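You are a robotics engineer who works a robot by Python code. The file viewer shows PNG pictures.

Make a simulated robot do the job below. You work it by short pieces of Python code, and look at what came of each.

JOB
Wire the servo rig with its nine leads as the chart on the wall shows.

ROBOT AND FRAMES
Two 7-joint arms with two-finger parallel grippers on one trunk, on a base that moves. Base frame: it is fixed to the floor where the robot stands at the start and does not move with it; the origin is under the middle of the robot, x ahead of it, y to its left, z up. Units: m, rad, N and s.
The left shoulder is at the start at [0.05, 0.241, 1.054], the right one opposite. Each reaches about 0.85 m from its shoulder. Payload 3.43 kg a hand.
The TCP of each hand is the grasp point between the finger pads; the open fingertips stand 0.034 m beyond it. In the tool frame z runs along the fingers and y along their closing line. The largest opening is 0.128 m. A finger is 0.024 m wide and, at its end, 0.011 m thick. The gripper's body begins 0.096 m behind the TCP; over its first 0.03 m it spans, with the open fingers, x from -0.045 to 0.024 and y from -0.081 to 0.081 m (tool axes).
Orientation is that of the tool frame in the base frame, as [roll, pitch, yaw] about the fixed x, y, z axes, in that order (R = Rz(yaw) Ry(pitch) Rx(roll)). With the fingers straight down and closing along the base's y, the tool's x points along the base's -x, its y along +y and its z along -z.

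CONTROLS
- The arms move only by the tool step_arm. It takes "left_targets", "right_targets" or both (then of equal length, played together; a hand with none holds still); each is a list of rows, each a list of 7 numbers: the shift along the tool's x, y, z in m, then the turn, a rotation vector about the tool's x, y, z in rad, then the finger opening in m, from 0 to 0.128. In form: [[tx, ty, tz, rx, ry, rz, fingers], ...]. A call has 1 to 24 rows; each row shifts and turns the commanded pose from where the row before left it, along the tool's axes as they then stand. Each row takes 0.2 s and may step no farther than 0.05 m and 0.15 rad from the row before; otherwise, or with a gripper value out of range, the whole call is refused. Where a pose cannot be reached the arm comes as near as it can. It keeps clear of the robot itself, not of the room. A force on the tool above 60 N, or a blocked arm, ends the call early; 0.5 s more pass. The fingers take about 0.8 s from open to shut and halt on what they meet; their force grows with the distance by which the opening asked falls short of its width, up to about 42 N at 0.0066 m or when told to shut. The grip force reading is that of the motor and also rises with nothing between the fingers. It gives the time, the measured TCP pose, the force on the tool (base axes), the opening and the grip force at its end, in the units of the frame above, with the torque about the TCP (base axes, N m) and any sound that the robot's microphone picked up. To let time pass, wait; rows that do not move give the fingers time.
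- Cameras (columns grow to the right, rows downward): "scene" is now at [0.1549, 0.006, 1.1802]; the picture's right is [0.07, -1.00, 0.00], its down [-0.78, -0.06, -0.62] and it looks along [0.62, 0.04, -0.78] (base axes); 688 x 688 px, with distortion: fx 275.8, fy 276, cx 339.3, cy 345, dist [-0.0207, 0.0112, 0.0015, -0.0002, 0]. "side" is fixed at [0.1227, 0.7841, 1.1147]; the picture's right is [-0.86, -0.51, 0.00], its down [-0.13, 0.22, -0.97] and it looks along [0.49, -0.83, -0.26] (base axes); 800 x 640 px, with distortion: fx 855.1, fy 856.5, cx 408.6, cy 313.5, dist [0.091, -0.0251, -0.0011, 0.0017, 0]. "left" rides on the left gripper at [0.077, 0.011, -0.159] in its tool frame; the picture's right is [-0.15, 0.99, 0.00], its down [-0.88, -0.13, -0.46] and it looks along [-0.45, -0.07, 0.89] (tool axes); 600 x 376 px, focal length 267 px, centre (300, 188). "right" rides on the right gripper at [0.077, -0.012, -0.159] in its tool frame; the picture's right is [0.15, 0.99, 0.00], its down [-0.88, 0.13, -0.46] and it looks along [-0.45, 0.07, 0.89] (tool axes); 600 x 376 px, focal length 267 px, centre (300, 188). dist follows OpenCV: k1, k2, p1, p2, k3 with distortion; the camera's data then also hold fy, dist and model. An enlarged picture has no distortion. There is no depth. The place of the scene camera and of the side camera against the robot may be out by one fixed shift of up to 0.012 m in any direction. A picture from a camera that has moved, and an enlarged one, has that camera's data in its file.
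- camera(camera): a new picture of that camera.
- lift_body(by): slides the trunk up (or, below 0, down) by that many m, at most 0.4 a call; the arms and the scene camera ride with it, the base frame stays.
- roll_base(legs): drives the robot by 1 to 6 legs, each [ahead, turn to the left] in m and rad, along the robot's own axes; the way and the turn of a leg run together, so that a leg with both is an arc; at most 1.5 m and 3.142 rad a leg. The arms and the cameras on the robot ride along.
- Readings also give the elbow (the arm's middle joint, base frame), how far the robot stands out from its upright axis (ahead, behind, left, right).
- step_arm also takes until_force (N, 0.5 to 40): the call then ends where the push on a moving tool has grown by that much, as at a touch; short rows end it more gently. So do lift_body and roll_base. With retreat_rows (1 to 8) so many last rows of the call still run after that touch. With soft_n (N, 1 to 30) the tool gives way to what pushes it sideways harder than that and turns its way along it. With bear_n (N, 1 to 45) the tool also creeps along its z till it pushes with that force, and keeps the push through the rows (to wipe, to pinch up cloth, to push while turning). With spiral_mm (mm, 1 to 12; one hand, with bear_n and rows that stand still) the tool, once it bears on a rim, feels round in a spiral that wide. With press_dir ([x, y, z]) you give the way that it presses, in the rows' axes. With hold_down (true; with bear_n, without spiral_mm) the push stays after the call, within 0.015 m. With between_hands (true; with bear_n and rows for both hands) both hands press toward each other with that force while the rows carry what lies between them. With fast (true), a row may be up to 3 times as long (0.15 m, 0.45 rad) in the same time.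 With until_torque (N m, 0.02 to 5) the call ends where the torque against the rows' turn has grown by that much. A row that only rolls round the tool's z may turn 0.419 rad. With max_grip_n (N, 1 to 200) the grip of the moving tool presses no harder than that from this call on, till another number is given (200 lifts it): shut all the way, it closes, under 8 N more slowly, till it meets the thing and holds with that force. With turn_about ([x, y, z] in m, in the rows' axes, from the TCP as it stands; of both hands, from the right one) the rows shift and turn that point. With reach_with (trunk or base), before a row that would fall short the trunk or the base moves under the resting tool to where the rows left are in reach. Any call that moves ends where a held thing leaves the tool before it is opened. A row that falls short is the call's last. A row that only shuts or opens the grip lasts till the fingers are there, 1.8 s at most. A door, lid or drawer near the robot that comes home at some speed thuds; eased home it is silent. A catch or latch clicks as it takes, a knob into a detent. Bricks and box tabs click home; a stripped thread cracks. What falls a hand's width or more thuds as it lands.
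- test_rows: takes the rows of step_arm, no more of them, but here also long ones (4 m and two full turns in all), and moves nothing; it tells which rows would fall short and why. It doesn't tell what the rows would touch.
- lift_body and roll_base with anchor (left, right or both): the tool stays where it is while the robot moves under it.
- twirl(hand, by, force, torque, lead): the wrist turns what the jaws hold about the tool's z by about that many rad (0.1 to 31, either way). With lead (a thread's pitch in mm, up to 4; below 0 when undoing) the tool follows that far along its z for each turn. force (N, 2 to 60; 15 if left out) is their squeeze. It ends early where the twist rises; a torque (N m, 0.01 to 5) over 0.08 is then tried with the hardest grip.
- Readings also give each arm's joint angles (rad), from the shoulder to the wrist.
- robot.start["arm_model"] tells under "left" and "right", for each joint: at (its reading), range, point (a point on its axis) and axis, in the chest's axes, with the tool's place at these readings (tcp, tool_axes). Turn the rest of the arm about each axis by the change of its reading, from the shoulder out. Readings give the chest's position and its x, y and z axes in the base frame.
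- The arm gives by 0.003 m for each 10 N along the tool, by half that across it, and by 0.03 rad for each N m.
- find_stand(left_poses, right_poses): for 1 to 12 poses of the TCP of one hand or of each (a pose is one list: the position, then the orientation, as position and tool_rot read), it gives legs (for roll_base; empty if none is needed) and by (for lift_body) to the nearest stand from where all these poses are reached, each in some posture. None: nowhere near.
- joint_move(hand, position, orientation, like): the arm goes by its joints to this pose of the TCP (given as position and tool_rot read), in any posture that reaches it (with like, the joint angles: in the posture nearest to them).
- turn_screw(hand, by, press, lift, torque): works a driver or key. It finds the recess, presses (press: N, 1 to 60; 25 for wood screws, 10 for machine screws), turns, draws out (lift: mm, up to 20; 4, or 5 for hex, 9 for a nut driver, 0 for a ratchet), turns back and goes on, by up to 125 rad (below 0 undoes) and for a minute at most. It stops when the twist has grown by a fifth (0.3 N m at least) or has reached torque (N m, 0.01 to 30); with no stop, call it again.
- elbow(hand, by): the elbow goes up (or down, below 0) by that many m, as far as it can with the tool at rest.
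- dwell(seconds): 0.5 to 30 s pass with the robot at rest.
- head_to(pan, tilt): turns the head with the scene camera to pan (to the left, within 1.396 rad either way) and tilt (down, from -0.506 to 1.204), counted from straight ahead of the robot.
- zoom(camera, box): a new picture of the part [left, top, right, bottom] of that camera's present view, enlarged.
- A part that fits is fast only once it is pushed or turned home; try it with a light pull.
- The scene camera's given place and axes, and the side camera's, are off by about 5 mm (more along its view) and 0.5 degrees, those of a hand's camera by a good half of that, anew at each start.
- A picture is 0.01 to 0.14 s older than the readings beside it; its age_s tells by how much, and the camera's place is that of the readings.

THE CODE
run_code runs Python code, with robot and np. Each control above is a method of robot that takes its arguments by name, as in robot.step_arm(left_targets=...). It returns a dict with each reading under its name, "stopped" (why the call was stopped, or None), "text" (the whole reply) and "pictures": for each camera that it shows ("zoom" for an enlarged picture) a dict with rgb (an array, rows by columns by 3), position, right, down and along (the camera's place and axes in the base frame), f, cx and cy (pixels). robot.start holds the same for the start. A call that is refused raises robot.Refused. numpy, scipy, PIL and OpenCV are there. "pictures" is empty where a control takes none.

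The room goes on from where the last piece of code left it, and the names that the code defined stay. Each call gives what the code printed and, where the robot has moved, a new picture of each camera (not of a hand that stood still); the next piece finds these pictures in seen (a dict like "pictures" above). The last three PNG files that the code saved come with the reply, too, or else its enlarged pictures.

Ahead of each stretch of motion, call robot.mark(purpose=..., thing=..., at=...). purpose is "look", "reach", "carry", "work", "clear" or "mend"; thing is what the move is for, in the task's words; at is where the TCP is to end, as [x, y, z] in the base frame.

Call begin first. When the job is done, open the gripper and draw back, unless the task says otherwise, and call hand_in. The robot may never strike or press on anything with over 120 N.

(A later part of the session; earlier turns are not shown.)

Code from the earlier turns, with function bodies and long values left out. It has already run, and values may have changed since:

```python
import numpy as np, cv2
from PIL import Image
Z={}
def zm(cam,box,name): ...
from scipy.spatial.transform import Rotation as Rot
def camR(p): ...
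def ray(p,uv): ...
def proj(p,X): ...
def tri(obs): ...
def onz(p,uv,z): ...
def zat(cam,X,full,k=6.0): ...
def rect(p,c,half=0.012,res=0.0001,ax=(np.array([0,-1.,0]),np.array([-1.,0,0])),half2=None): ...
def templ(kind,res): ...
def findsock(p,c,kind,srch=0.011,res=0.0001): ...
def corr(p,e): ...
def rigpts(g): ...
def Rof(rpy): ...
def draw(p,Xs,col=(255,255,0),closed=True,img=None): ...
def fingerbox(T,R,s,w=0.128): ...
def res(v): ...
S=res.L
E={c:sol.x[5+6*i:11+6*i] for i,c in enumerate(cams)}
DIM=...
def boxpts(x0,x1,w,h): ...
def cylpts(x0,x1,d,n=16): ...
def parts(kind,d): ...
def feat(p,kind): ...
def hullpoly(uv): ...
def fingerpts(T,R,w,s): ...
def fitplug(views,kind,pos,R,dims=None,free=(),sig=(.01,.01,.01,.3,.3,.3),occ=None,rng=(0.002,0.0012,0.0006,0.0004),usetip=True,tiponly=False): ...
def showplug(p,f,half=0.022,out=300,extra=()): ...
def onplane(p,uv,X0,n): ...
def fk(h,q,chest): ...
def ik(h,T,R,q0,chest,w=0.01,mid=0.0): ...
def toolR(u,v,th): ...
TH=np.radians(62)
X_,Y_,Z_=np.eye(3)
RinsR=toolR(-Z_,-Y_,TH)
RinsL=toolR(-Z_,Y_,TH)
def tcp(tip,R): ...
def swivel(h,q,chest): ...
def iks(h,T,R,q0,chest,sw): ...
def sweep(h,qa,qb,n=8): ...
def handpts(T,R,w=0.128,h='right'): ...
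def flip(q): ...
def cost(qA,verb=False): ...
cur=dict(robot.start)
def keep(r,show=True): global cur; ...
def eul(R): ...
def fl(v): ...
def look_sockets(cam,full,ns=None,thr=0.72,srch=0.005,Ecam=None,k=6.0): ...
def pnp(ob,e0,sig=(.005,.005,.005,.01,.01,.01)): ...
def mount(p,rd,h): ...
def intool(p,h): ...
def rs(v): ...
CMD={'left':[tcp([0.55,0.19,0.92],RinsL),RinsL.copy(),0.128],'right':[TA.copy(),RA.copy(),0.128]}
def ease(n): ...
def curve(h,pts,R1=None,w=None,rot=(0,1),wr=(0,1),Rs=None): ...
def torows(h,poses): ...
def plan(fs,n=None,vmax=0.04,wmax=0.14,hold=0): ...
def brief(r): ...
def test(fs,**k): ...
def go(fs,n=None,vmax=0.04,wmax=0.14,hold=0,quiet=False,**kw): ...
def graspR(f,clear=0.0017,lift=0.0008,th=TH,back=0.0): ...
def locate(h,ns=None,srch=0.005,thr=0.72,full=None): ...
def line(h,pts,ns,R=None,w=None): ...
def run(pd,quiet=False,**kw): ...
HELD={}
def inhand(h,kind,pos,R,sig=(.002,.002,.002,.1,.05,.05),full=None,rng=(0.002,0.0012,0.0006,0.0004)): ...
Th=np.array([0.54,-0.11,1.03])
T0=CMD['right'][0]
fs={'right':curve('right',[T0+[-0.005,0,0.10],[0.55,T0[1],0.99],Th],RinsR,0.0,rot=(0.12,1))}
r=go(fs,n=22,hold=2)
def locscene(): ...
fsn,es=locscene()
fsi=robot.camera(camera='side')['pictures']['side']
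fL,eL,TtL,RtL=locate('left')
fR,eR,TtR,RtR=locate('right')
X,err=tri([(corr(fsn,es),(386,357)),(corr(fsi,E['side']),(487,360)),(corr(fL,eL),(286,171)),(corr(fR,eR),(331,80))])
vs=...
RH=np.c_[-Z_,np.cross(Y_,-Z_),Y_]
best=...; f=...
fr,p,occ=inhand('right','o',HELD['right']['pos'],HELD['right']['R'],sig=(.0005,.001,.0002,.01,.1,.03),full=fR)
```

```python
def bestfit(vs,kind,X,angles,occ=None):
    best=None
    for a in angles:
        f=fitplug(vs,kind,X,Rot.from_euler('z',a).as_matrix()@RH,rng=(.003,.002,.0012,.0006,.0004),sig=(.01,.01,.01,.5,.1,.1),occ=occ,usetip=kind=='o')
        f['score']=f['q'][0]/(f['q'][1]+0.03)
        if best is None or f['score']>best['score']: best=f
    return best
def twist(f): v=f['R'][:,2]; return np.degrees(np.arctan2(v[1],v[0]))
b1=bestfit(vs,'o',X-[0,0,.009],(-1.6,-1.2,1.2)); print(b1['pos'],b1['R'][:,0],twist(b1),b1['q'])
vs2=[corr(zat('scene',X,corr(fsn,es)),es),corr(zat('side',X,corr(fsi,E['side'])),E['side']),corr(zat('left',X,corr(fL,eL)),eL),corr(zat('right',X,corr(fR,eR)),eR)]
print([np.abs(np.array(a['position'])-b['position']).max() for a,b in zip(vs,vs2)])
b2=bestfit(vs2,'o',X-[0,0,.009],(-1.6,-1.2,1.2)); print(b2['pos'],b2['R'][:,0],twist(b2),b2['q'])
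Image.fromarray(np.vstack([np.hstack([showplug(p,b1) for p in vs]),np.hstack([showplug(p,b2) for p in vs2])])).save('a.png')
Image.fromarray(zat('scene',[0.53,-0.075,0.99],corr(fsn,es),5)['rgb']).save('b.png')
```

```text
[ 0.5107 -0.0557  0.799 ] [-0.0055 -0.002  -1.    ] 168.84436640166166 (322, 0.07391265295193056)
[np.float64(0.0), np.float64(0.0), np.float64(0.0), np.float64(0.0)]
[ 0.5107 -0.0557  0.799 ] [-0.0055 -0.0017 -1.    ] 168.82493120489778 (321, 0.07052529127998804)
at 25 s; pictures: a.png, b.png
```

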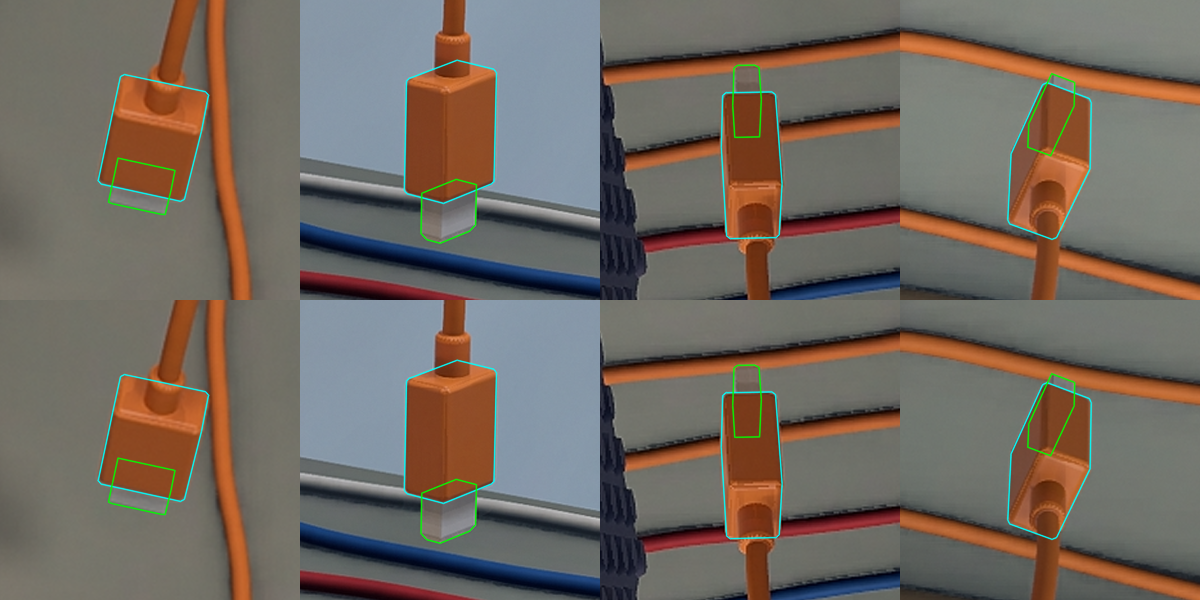

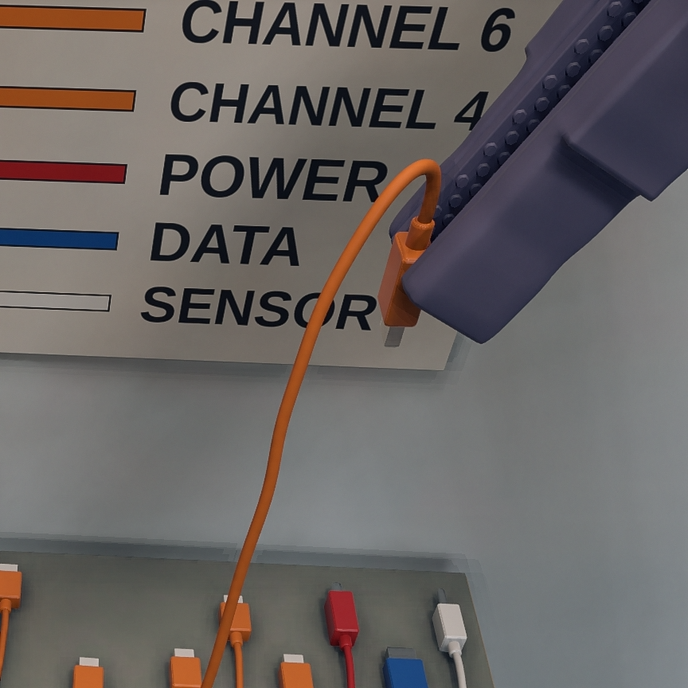

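```python
def toolfor(h,pos,Rp):
    """tool pose that puts the held plug at pos with axes Rp"""
    f=HELD[h]; R=Rp@f['R'].T; return np.array(pos)-R@f['pos'],R
RHR=np.c_[-Z_,np.cross(-Y_,-Z_),-Y_]
def hangR(tilt): return Rot.from_euler('x',-tilt).as_matrix()@RHR
print(hangR(0.25)[:,0], CMD['right'][0]+CMD['right'][1]@HELD['right']['pos'])
Tt_,Rt_=toolfor('right',[0.54,-0.09,1.005],hangR(0.25))
def graspL(pos,Rp,clear=0.0055,vf=0.007,th=TH):
    u,v=Rp[:,0],Rp[:,2]; R=toolR(u,v,th); c=np.array(pos)-u*clear+v*vf
    return c-R@[0.012,0,0.034],R
TgL,RgL=graspL([0.54,-0.04,0.80],RH)
fs={'right':curve('right',[Tt_],Rt_),'left':curve('left',[TgL+[0,0.06,0.045]],RgL)}
test(fs); print(Tt_,TgL)
p=Z['si_sh']; pc=corr(p,E['side'])
print('horn top',tri([(pc,(222,289)),(corr(Z['l_sh'],E['left']),(313,260)),(corr(Z['sc_back'],E['scene']),(221,197))]),S['shoulder'])
```

```text
[ 0.     -0.2474 -0.9689] [ 0.5401 -0.088   0.9931]
3 rows: every row is in reach
[ 0.5396 -0.1017  1.0463] [ 0.54   -0.0276  0.8412]
horn top (array([0.6753, 0.2066, 0.7897]), [np.float64(0.00014079616429030852), np.float64(0.0006353177579059701), np.float64(0.0005823481341362663)]) [0.6528 0.2066 0.7869]
at 25 s; pictures: scene, side
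```

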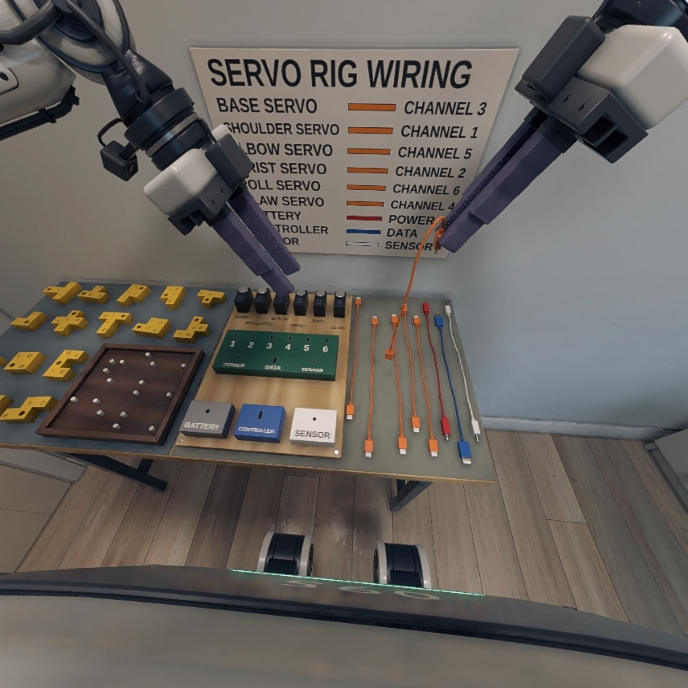

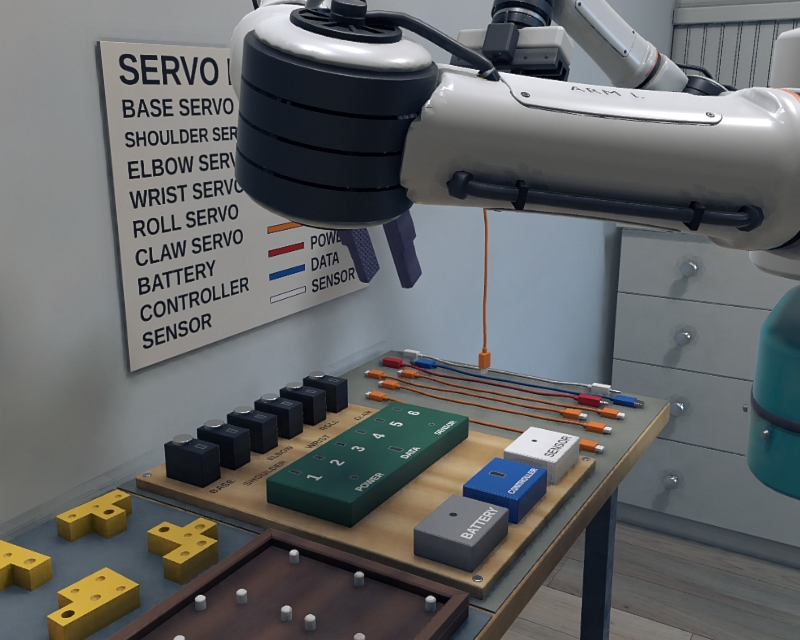

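```python
robot.mark(purpose='reach',thing='first orange lead, hanging plug',at=fl(TgL+[0,0.06,0.045]))
r=go(fs,n=9,hold=3)
def hanging(kind,guess,angles=(0,),useR=True,show=True):
    global fsn,es,fsi,fL,eL,TtL,RtL,fR,eR,TtR,RtR
    fsn,es=locscene(); fsi=robot.camera(camera='side')['pictures']['side']
    fL,eL,TtL,RtL=locate('left')
    cs=[('scene',fsn,es),('side',fsi,E['side']),('left',fL,eL)]
    if useR: fR,eR,TtR,RtR=locate('right'); cs.append(('right',fR,eR))
    vs=[corr(zat(c,guess,corr(fu,e)),e) for c,fu,e in cs]
    return vs
vs=hanging('o',[0.535,-0.045,0.805])
Image.fromarray(np.hstack([cv2.resize(p['rgb'],(int(p['rgb'].shape[1]*376/p['rgb'].shape[0]),376)) for p in vs])).save('a.png')
```

```text
t 27.1 stopped=None
 left pos [0.5396, 0.0317, 0.8852] (cmd err [-0.4 -0.7 -1. ] mm) F [0.7, -0.7, -0.1] Tq [0.01, 0.0, 0.01] w 0.0362 g 0.0 q [1.62, 0.61, -1.51, 1.73, -1.3, 1.22, 2.66]
 right pos [0.5397, -0.1026, 1.0466] (cmd err [ 0.1 -0.9  0.3] mm) F [0.2, -0.1, -0.8] Tq [-0.01, -0.03, -0.01] w 0.0118 g 41.8 q [1.86, 0.53, -1.26, 1.5, 1.92, -1.82, -0.45]
  ! left_mean force: [0.26, -0.31, -0.28] | right_mean force: [0.05, -0.09, 0.04] | left joints allow a turn about the tool's z of: [5.585, -0.349] | right joints allow a turn about the tool's z of: [4.014, -2.618]
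left sockets ['roll', 'claw', '5', '6', 'sensor', 'sen'] res 0.05 tool-cmd mm [-0.3 -1.2 -0.7] rot mrad [ 3.4  2.9 -2.1]
right sockets ['base', 'shoulder', 'elbow', 'wrist', 'roll', 'claw', 'ctl', 'sen'] res 0.04 tool-cmd mm [-0.9 -0.6 -0. ] rot mrad [ 2.3 -3.2  1.1]
at 27 s; pictures: scene, right, left, side
```

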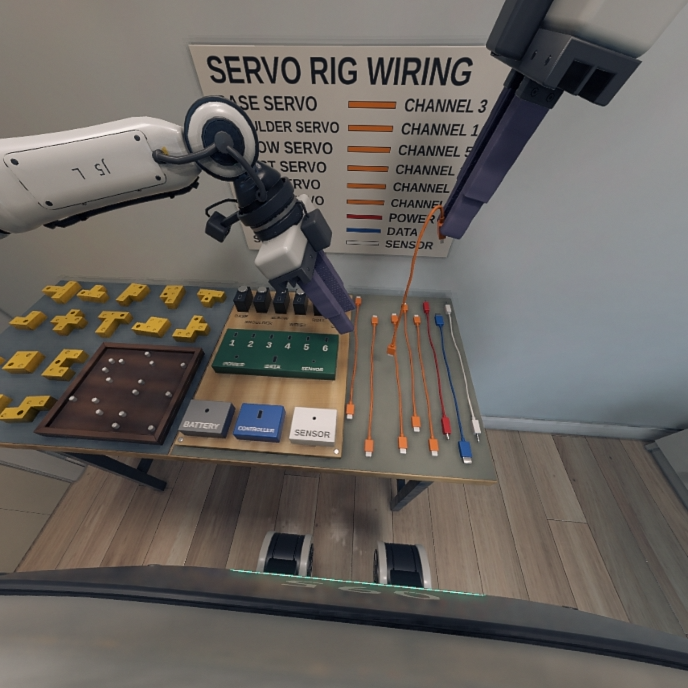

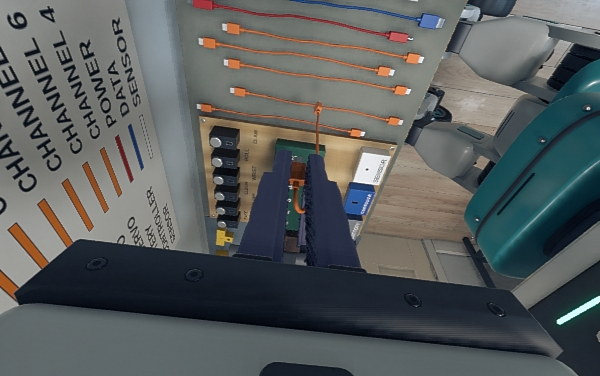

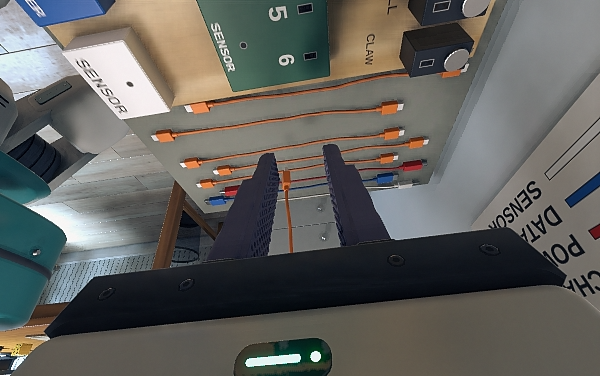

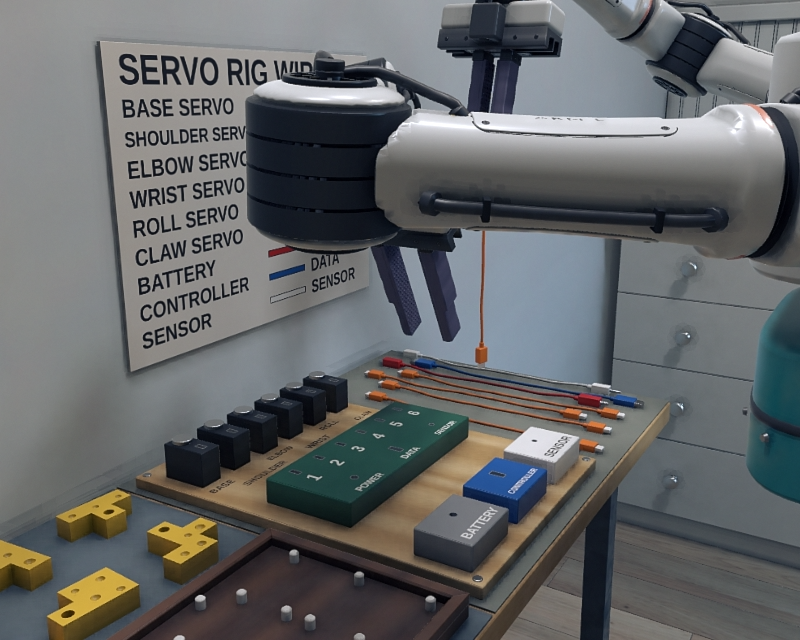

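```python
X,err=tri([(corr(fsn,es),(392,351)),(corr(fsi,E['side']),(481,355)),(corr(fL,eL),(287,178)),(corr(fR,eR),(318,107))]); print(X,err)
vs=[corr(zat(c,X,corr(fu,e)),e) for c,fu,e in [('scene',fsn,es),('side',fsi,E['side']),('left',fL,eL),('right',fR,eR)]]
b=bestfit(vs,'o',X-[0,0,.009],(0.3,0.8,1.2)); print(b['pos'],b['R'][:,0],twist(b),b['q'])
Image.fromarray(np.hstack([showplug(p,b) for p in vs])).save('hang.png')
Image.fromarray(zat('scene',[0.53,-0.075,0.99],corr(fsn,es),5)['rgb']).save('b.png')
```

```text
[ 0.5165 -0.0596  0.8105] [np.float64(0.0011768102833284435), np.float64(0.00146556756089602), np.float64(0.0011872900241542946), np.float64(0.0003208038910284726)]
[ 0.516  -0.0589  0.8041] [ 0.0061 -0.0252 -0.9997] 161.53385337320688 (302, 0.07456685401593527)
at 27 s; pictures: hang.png, b.png
```

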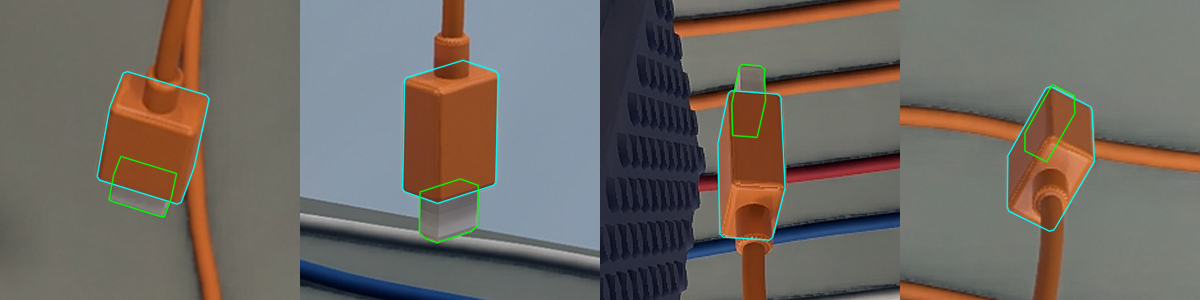

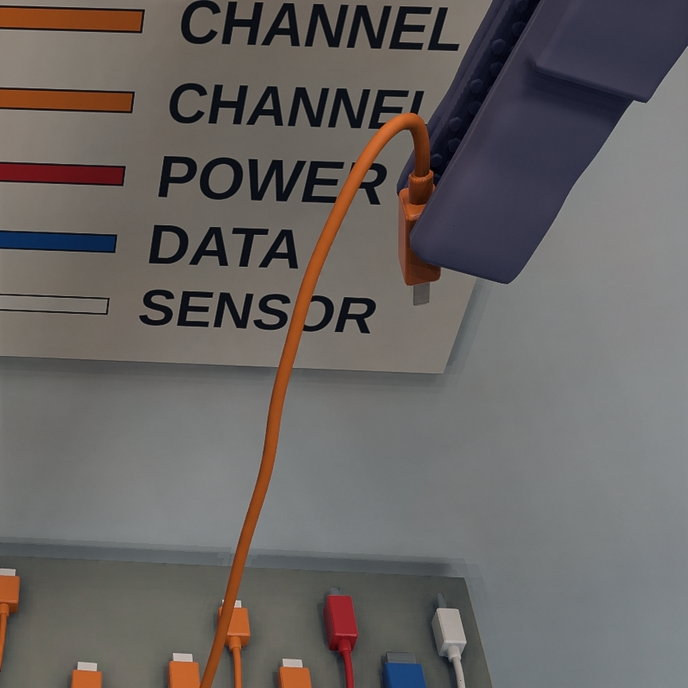

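```python
def yawabout(h,c,a,dz=0):
    T0,R0,w0=CMD[h]; c=np.array(c)
    def f(s):
        Q=Rot.from_euler('z',a*s).as_matrix(); return c+Q@(T0-c)+[0,0,dz*s],Q@R0,w0
    return f
TgL,RgL=graspL(b['pos'],RH)
fs={'right':yawabout('right',b['pos'],np.radians(-72)),'left':curve('left',[TgL+[0,0.045,0.025]],RgL)}
r=test(fs)
if 'every row' in r['text']:
    robot.mark(purpose='reach',thing='first orange lead, hanging plug',at=fl(TgL+[0,0.045,0.025]))
    r=go(fs,n=13,hold=3)
    vs=hanging('o',b['pos'])
    b=bestfit(vs,'o',b['pos'],(-0.3,0.1,0.5,0.9)); print(b['pos'],b['R'][:,0],twist(b),b['q'])
    Image.fromarray(np.hstack([showplug(p,b) for p in vs])).save('hang.png')
```

```text
11 rows: every row is in reach
t 30.4 stopped=None
 left pos [0.5173, -0.0006, 0.8674] (cmd err [ 1.3  1.  -2.8] mm) F [0.1, 0.3, 1.0] Tq [-0.01, 0.01, -0.03] w 0.0362 g 0.1 q [1.61, 0.55, -1.54, 1.8, -1.36, 1.16, 2.79]
 right pos [0.4827, -0.0951, 1.0473] (cmd err [ 0.1 -0.6  1. ] mm) F [0.1, -0.6, 0.8] Tq [-0.02, 0.02, 0.01] w 0.0118 g 42.0 q [2.06, 0.56, -1.4, 1.85, 1.9, -1.74, 1.05]
  ! left_mean force: [0.28, -0.11, 0.23] | right_mean force: [-0.02, 0.37, -0.32] | left joints allow a turn about the tool's z of: [5.76, -0.175] | right joints allow a turn about the tool's z of: [2.618, -4.014]
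left sockets ['claw', '6', 'sen'] res 0.07 tool-cmd mm [-0.7 -0.3 -1.4] rot mrad [ 2.2  2.6 -2.8]
right sockets ['roll', '6', 'data', 'sensor', 'batt', 'ctl', 'sen'] res 0.05 tool-cmd mm [ 0.5 -0.7  0.8] rot mrad [ 0.3 -1.2  3.3]
[ 0.5177 -0.0609  0.8047] [-0.0077 -0.0131 -0.9999] 89.90446769544897 (262, 0.07258266195318012)
at 30 s; pictures: scene, right, left, side, hang.png
```

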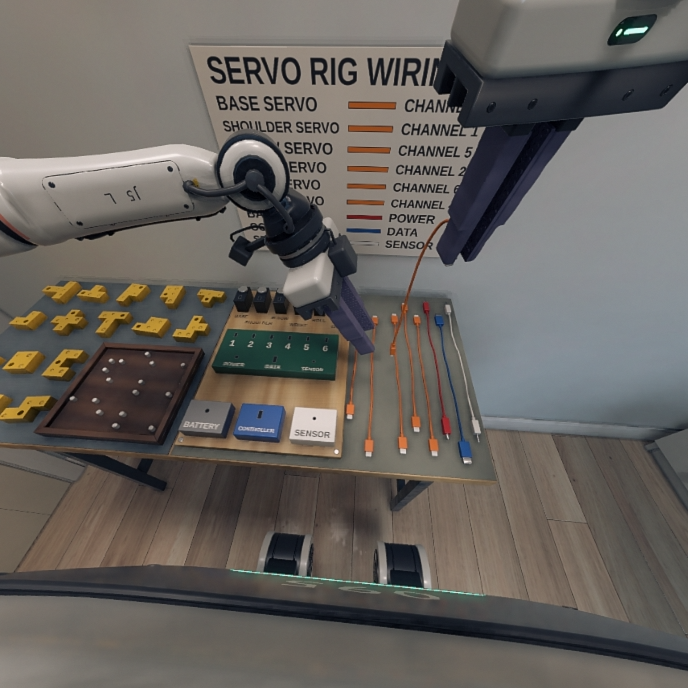

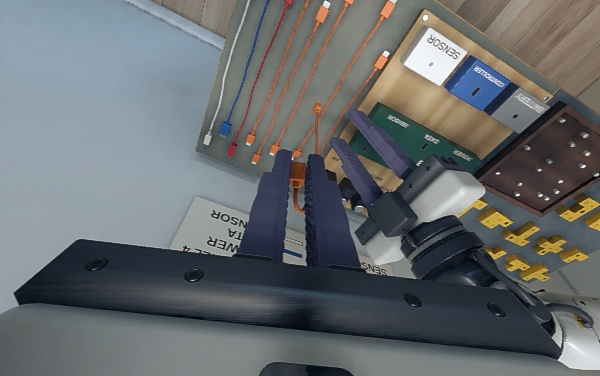

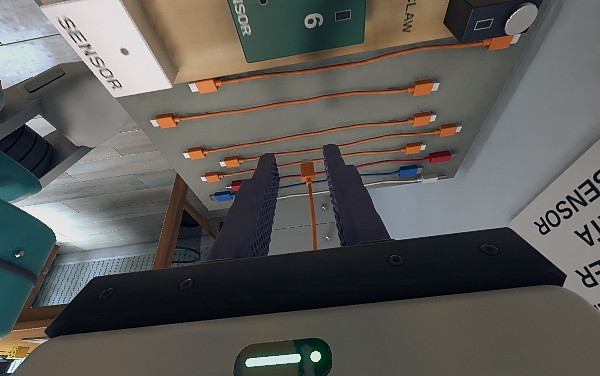

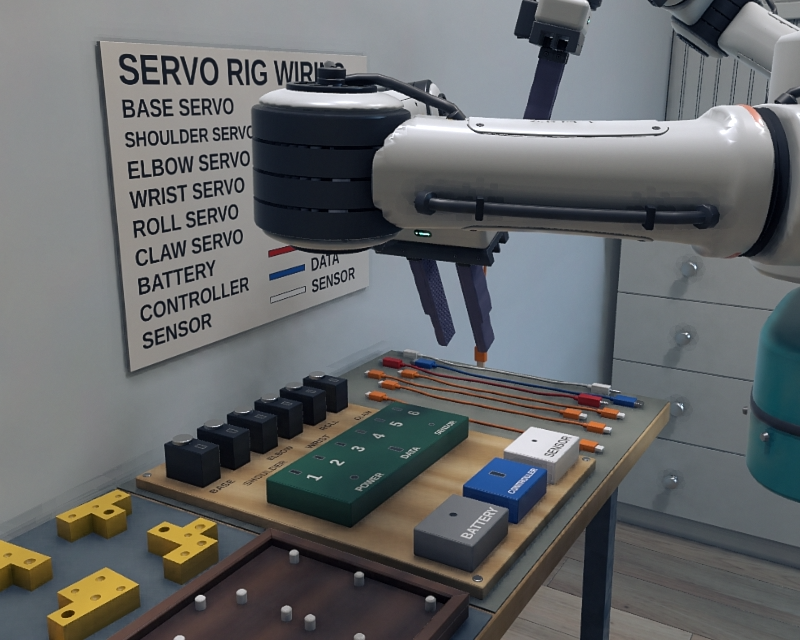

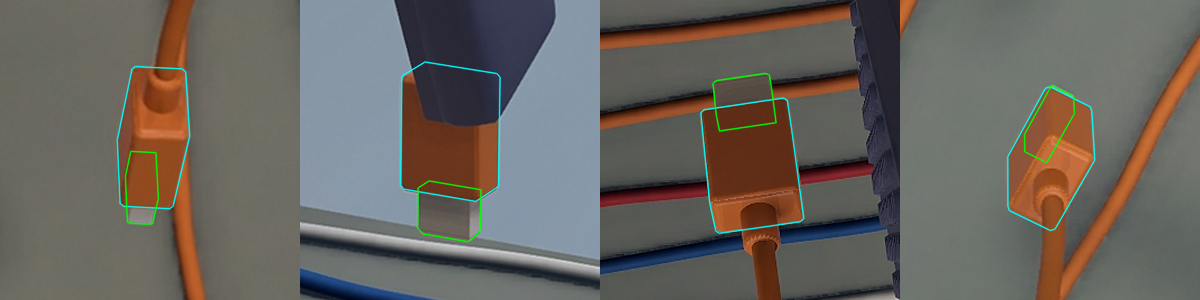

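```python
off=TtL-CMD['left'][0]
TgL,RgL=graspL(b['pos'],RH,clear=0.005,vf=0.007)
robot.mark(purpose='reach',thing='first orange lead, hanging plug',at=fl(TgL))
fs={'left':curve('left',[TgL-off],RgL,0.026)}
r=go(fs,n=5)
vs=hanging('o',b['pos'])
occ=[fingerpts(TtL,RtL,0.026,s) for s in(-1,1)]
b=bestfit(vs,'o',b['pos'],(0,),occ=[occ]*4); print(b['pos'],b['R'][:,0],twist(b),b['q'])
print('in tool',RtL.T@(b['pos']-TtL),'wanted',RgL.T@(b['pos']-graspL(b['pos'],RH,clear=0.005)[0]))
Image.fromarray(np.hstack([showplug(p,b,extra=occ) for p in vs])).save('hang.png')
```

```text
t 32.4 stopped=None
 left pos [0.5165, -0.0476, 0.8447] (cmd err [-1.9  0.7 -2.1] mm) F [0.4, -0.5, 0.4] Tq [0.01, -0.01, 0.04] w 0.0260 g 0.0 q [1.58, 0.41, -1.57, 1.72, -1.44, 1.1, 2.85]
 right pos [0.4827, -0.0952, 1.0473] (cmd err [ 0.1 -0.7  1. ] mm) F [0.2, -0.7, -0.4] Tq [0.03, 0.02, 0.0] w 0.0118 g 41.5 q [2.06, 0.56, -1.4, 1.85, 1.9, -1.74, 1.05]
  ! left joints allow a turn about the tool's z of: [5.76, -0.175]
left sockets [] res 9.00 tool-cmd mm [-2.7 -0.3 -1.8] rot mrad [ 5.2 -2.3 -3.2]
right sockets ['1', '2', 'power', 'batt', 'ctl', 'sen'] res 0.04 tool-cmd mm [ 0.5 -0.6  0.9] rot mrad [-0.1 -1.5  4.1]
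[ 0.516  -0.0609  0.8041] [-0.0147 -0.0197 -0.9997] 88.95518199732281 (128, 0.06416338331547188)
in tool [0.0081 0.0002 0.0419] wanted [0.0082 0.     0.0417]
at 32 s; pictures: scene, left, side, hang.png
```

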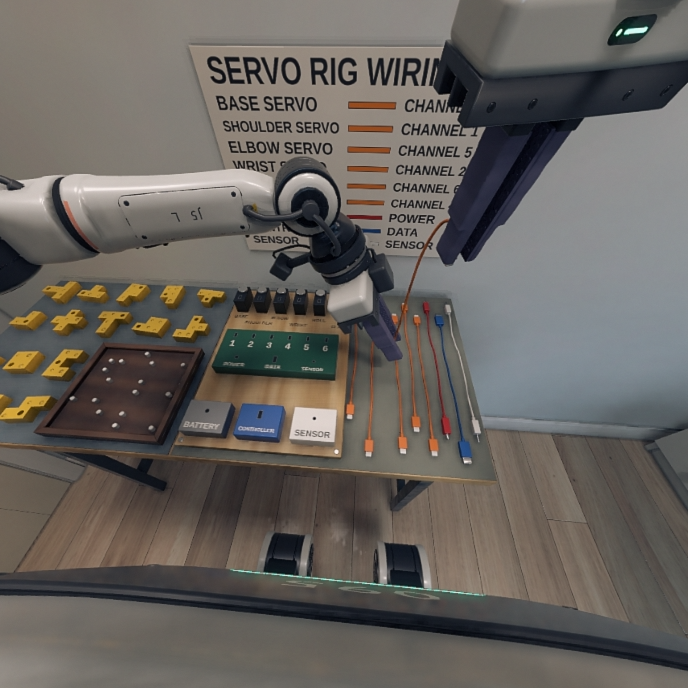

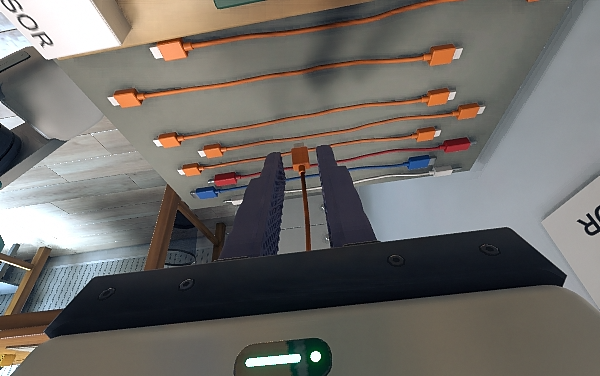

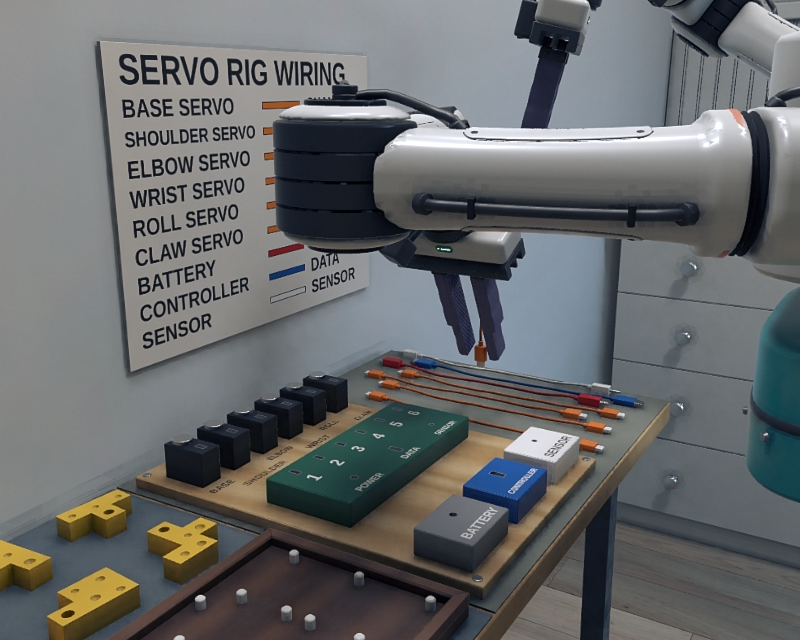

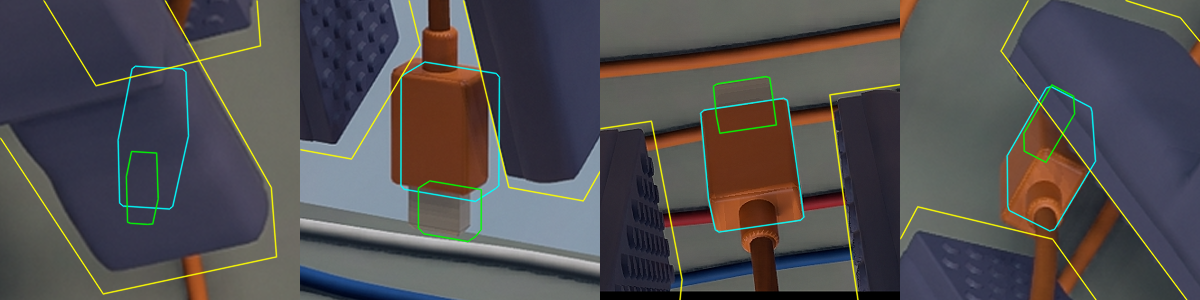

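```python
T,R,_=CMD['left']
r=run({'left':[(T,R,0.0),(T,R,0.0)]})
pos=RtL.T@(b['pos']-TtL); Rp=RtL.T@b['R']
f,p,occ=inhand('left','o',pos,Rp,sig=(.002,.002,.0007,.03,.05,.03)); print(pos,Rp); print(f); HELD['left']=f
Image.fromarray(np.hstack([showplug(p,f,0.024,600,occ),cv2.resize(p['rgb'],(957,600))])).save('hang.png')
```

```text
t 33.1 stopped=None
 left pos [0.5166, -0.0476, 0.8447] (cmd err [-1.8  0.7 -2.1] mm) F [0.3, 0.3, -0.4] Tq [0.04, 0.0, -0.01] w 0.0116 g 42.2 q [1.57, 0.41, -1.57, 1.72, -1.44, 1.1, 2.85]
 right pos [0.4827, -0.0952, 1.0473] (cmd err [ 0.1 -0.7  1. ] mm) F [0.8, 0.4, 0.0] Tq [0.0, 0.01, -0.01] w 0.0118 g 41.6 q [2.06, 0.56, -1.4, 1.85, 1.9, -1.74, 1.05]
  ! left_mean force: [-0.11, 0.19, 0.14] | right_mean force: [0.06, 0.28, -0.22] | left joints allow a turn about the tool's z of: [5.76, -0.175]
[0.0081 0.0002 0.0419] [[ 0.4473  0.0059  0.8944]
 [-0.017  -0.9997  0.015 ]
 [ 0.8942 -0.0219 -0.447 ]]
{'pos': array([0.008 , 0.0002, 0.0421]), 'R': array([[ 0.4501,  0.0099,  0.8929],
       [-0.0132, -0.9998,  0.0177],
       [ 0.8929, -0.0197, -0.4498]]), 'd': array([0.0177, 0.0127, 0.0076, 0.0072, 0.0084, 0.0037]), 'q': (21, 0.02362372374446809), 'kind': 'o'}
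at 33 s; pictures: scene, left, side, hang.png
```

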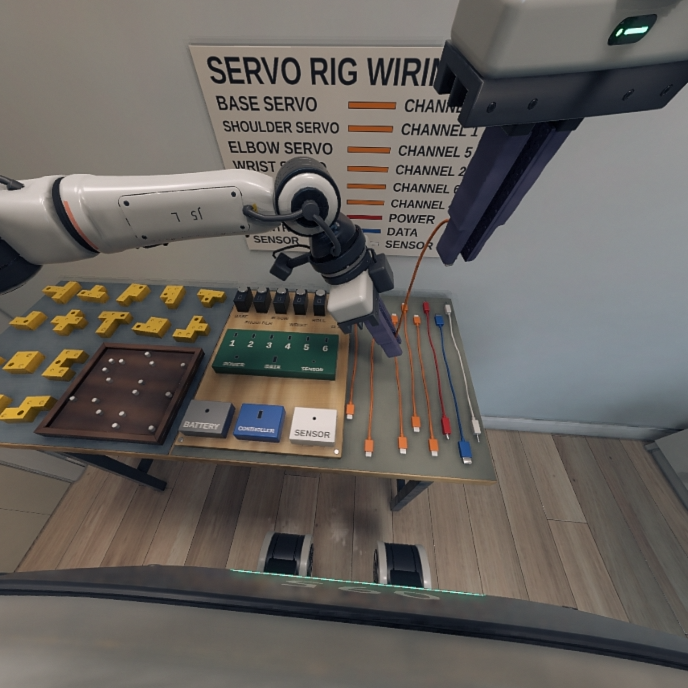

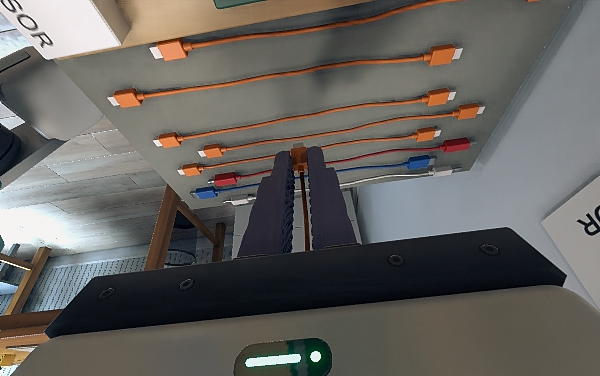

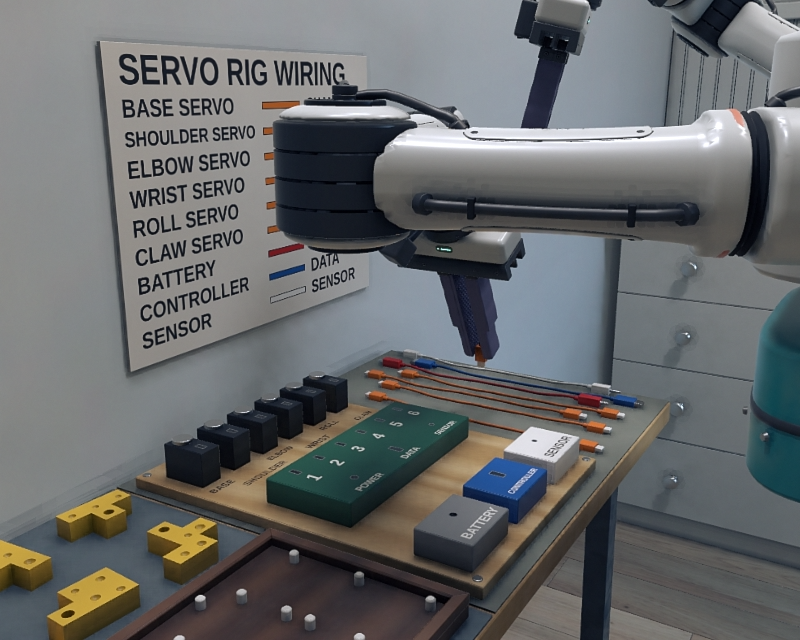

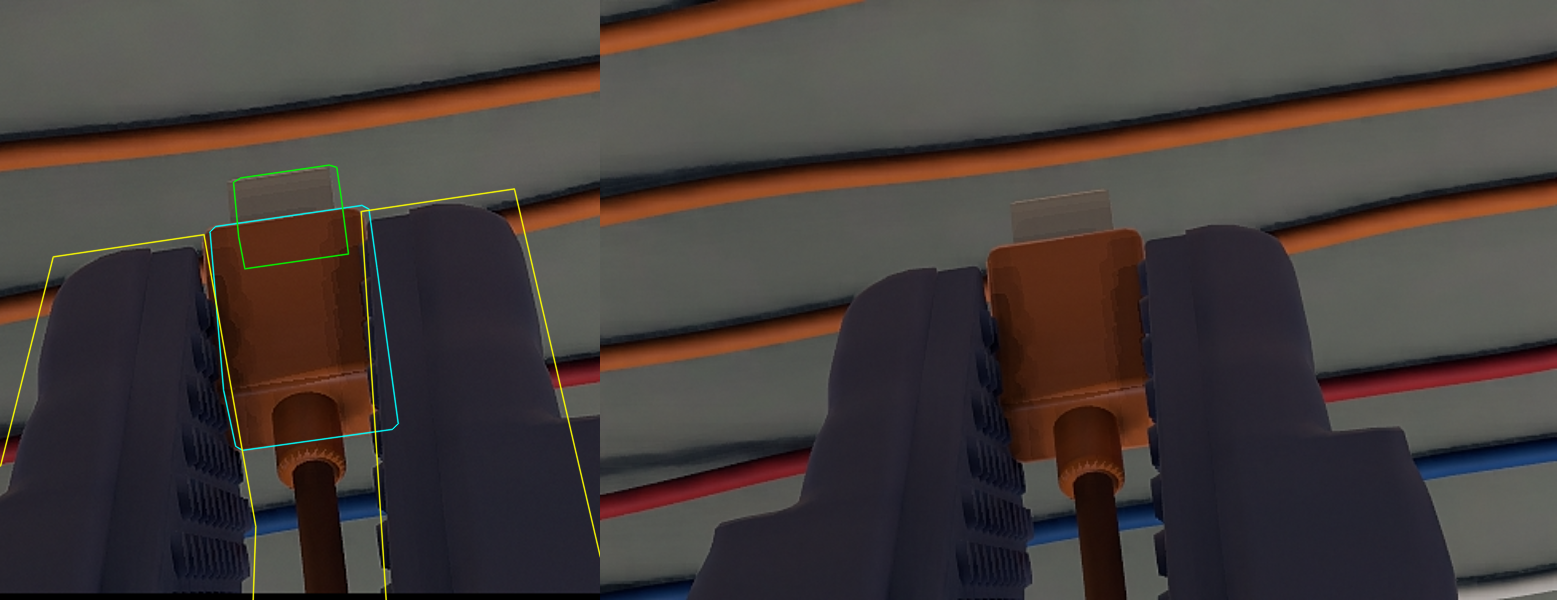

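```python
def square(f,y=None):
    u=f['R'][:,0].copy(); u[1]=0; u/=np.linalg.norm(u); w=np.array([0,np.sign(f['R'][1,1]),0.]); g=dict(f); g['R']=np.c_[u,w,np.cross(u,w)]; g['pos']=f['pos'].copy()
    if y is not None: g['pos'][1]=y
    return g
HELD['left']=square(HELD['left'],-0.0002); HELD['right']=square(HELD['right'])
def gridbox(xs,ys,zs,d=0.012):
    a=[np.linspace(v[0],v[1],max(2,int((v[1]-v[0])/d)+1)) for v in (xs,ys,zs)]; return np.array(np.meshgrid(*a)).reshape(3,-1).T
def cloud(h,w):
    s=-1 if h=='right' else 1
    return np.vstack([gridbox((-.012,.012),(w/2,w/2+.015),(-.096,.034)),gridbox((-.012,.012),(-w/2-.015,-w/2),(-.096,.034)),gridbox((-.025,.025),(-.074,.074),(-.148,-.096)),
      gridbox((-.045,-.025),(-.025,.025),(-.14,-.096)),gridbox((-.04,.04),(-.04,.04),(-.285,-.148),.02),gridbox((.06,.10),(s*.012-.018,s*.012+.018),(-.19,-.15))])
from scipy.spatial import cKDTree
def plugpos(h,pose): return pose[0]+pose[1]@HELD[h]['pos']
def check(fs,n=10,pl=True):
    out=[]
    for s in np.linspace(0,1,n+1):
        P={h:(fs[h](s) if h in fs else CMD[h]) for h in('left','right')}; C={h:cloud(h,max(P[h][2],.012))@P[h][1].T+P[h][0] for h in P}
        d=cKDTree(C['left']).query(C['right'])[0].min()
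        out.append([s,d,max(C['left'][:,0].max(),C['right'][:,0].max()),C['left'][:,2].min(),C['right'][:,2].min()]+([np.linalg.norm(plugpos('left',P['left'])-plugpos('right',P['right']))] if pl else []))
    print('s, hand gap, xmax, zminL, zminR, plug distance'); print(np.array(out).round(3).T)
YAW=Rot.from_euler('z',0.0011).as_matrix()
RS={'left':YAW@RH,'right':YAW@RHR}
def over(h,n,gap): return toolfor(h,S[n]+[0,0,HELD[h]['d'][3]+gap],RS[h])
TL_,RL_=over('left','elbow',0.006); TR_,RR_=over('right','5',0.008)
L0=CMD['left'][0]; R0_=CMD['right'][0]
fs={'left':curve('left',[L0+[0.02,0.04,0.06],TL_+[0,0,0.06],TL_+[0,0,0.04],TL_],RL_),
    'right':curve('right',[R0_+[0.0,0.02,0.0],TR_+[-0.04,-0.07,0.13],TR_+[-0.02,-0.04,0.04],TR_],RR_,rot=(0,0.85))}
check(fs); test(fs)
```

```text
s, hand gap, xmax, zminL, zminR, plug distance
[[0.    0.1   0.2   0.3   0.4   0.5   0.6   0.7   0.8   0.9   1.   ]
 [0.053 0.052 0.062 0.088 0.112 0.122 0.119 0.113 0.105 0.092 0.077]
 [0.592 0.605 0.625 0.648 0.67  0.69  0.706 0.717 0.724 0.727 0.727]
 [0.811 0.831 0.845 0.853 0.856 0.855 0.85  0.843 0.833 0.82  0.806]
 [1.01  1.005 0.992 0.971 0.947 0.919 0.89  0.862 0.836 0.812 0.794]
 [0.203 0.182 0.166 0.156 0.153 0.153 0.154 0.152 0.146 0.135 0.12 ]]
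14 rows: every row is in reach
at 33 s; pictures: scene, side
```

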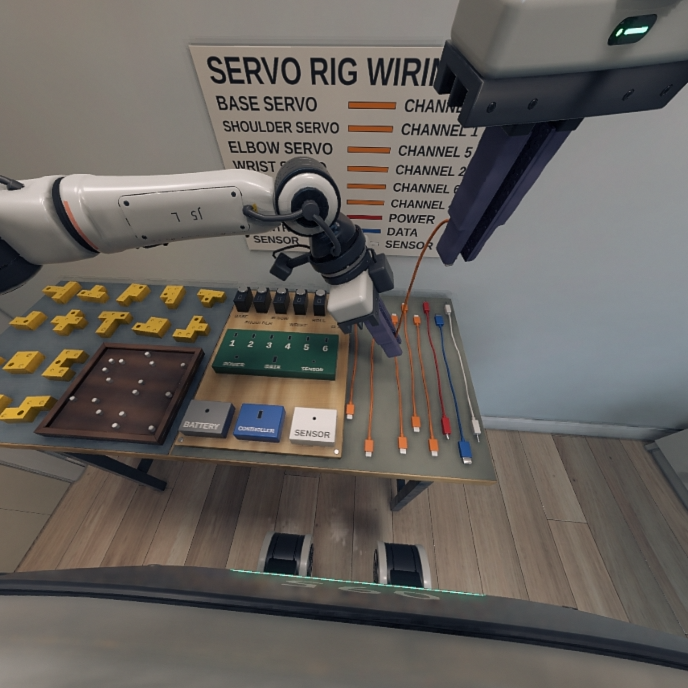

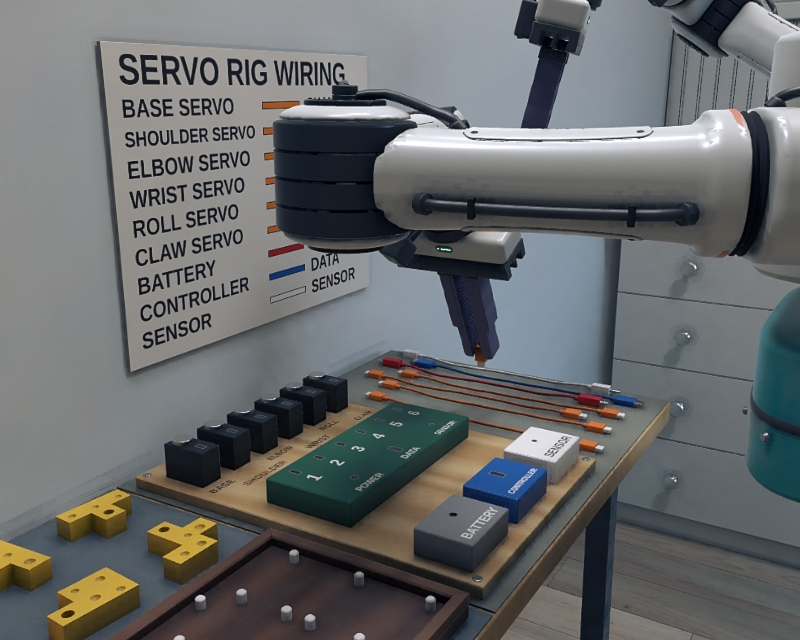

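```python
robot.mark(purpose='carry',thing='orange lead: elbow servo to channel 5',at=fl(TL_))
r=go(fs,n=18)
def stereo(kind,which=('left','right'),usecams=('scene','side','left','right'),name='hang.png'):
    """fit each held plug in the rig's frame from all cameras"""
    global fsn,es,fsi,fL,eL,TtL,RtL,fR,eR,TtR,RtR
    fsn,es=locscene(); fsi=robot.camera(camera='side')['pictures']['side']
    fL,eL,TtL,RtL=locate('left'); fR,eR,TtR,RtR=locate('right')
    TT={'left':(TtL,RtL),'right':(TtR,RtR)}; FU={'scene':(fsn,es),'side':(fsi,E['side']),'left':(fL,eL),'right':(fR,eR)}
    out={}; rows=[]
    for h in which:
        T,R=TT[h]; pos=T+R@HELD[h]['pos']; Rp=R@HELD[h]['R']
        vs=[corr(zat(c,pos,corr(*FU[c])),FU[c][1]) for c in usecams]
        occ=[fingerpts(T,R,cur[h+'_grip_width']+.0012,s) for s in(-1,1)]
        out[h]=(pos,Rp,vs,occ)
        f=dict(HELD[h]); f['pos']=pos; f['R']=Rp
        rows.append(np.hstack([showplug(p,f,0.02,380) for p in vs]))
    Image.fromarray(np.vstack(rows)).save(name)
    return out
o=stereo('o')
for h,n in(('left','elbow'),('right','5')):
    pos,Rp=o[h][:2]; print(h,'tip-socket mm',((pos+Rp[:,0]*DIM['o'][3]-S[n])*1000).round(2),Rp[:,0])
```

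```text
t 37.2 stopped=None
 left pos [0.6535, 0.1768, 0.84] (cmd err [ 0.4  0.4 -1.3] mm) F [0.7, 0.0, 0.2] Tq [0.03, 0.03, 0.0] w 0.0116 g 42.2 q [1.51, 0.66, -1.47, 1.2, -1.23, 1.38, 2.07]
 right pos [0.5585, 0.0699, 0.8291] (cmd err [ 0.   0.5 -0.2] mm) F [0.6, -0.2, -0.1] Tq [-0.01, 0.01, 0.04] w 0.0118 g 41.9 q [1.45, 0.29, -1.46, 1.5, 1.63, -1.19, -0.4]
  ! left joints allow a turn about the tool's z of: [5.061, -0.873] | right joints allow a turn about the tool's z of: [4.014, -2.443]
left sockets ['base', 'shoulder', 'elbow', '1', '2', '3', '4', '5', '6', 'power', 'data', 'ctl', 'sen'] res 0.07 tool-cmd mm [-0.2 -0.6  0.2] rot mrad [ 6.3 -0.3 -5.8]
right sockets ['shoulder', 'elbow', 'wrist', 'roll', 'claw', '5', '6', 'sensor', 'batt', 'ctl', 'sen'] res 0.09 tool-cmd mm [-0.8 -0.4  0.4] rot mrad [ 5.5 -2.  -1.8]
left tip-socket mm [-0.26 -0.28  6.13] [ 0.0003  0.0063 -1.    ]
right tip-socket mm [-0.65 -0.12  8.51] [ 0.002   0.0055 -1.    ]
at 37 s; pictures: scene, right, left, side, hang.png
```

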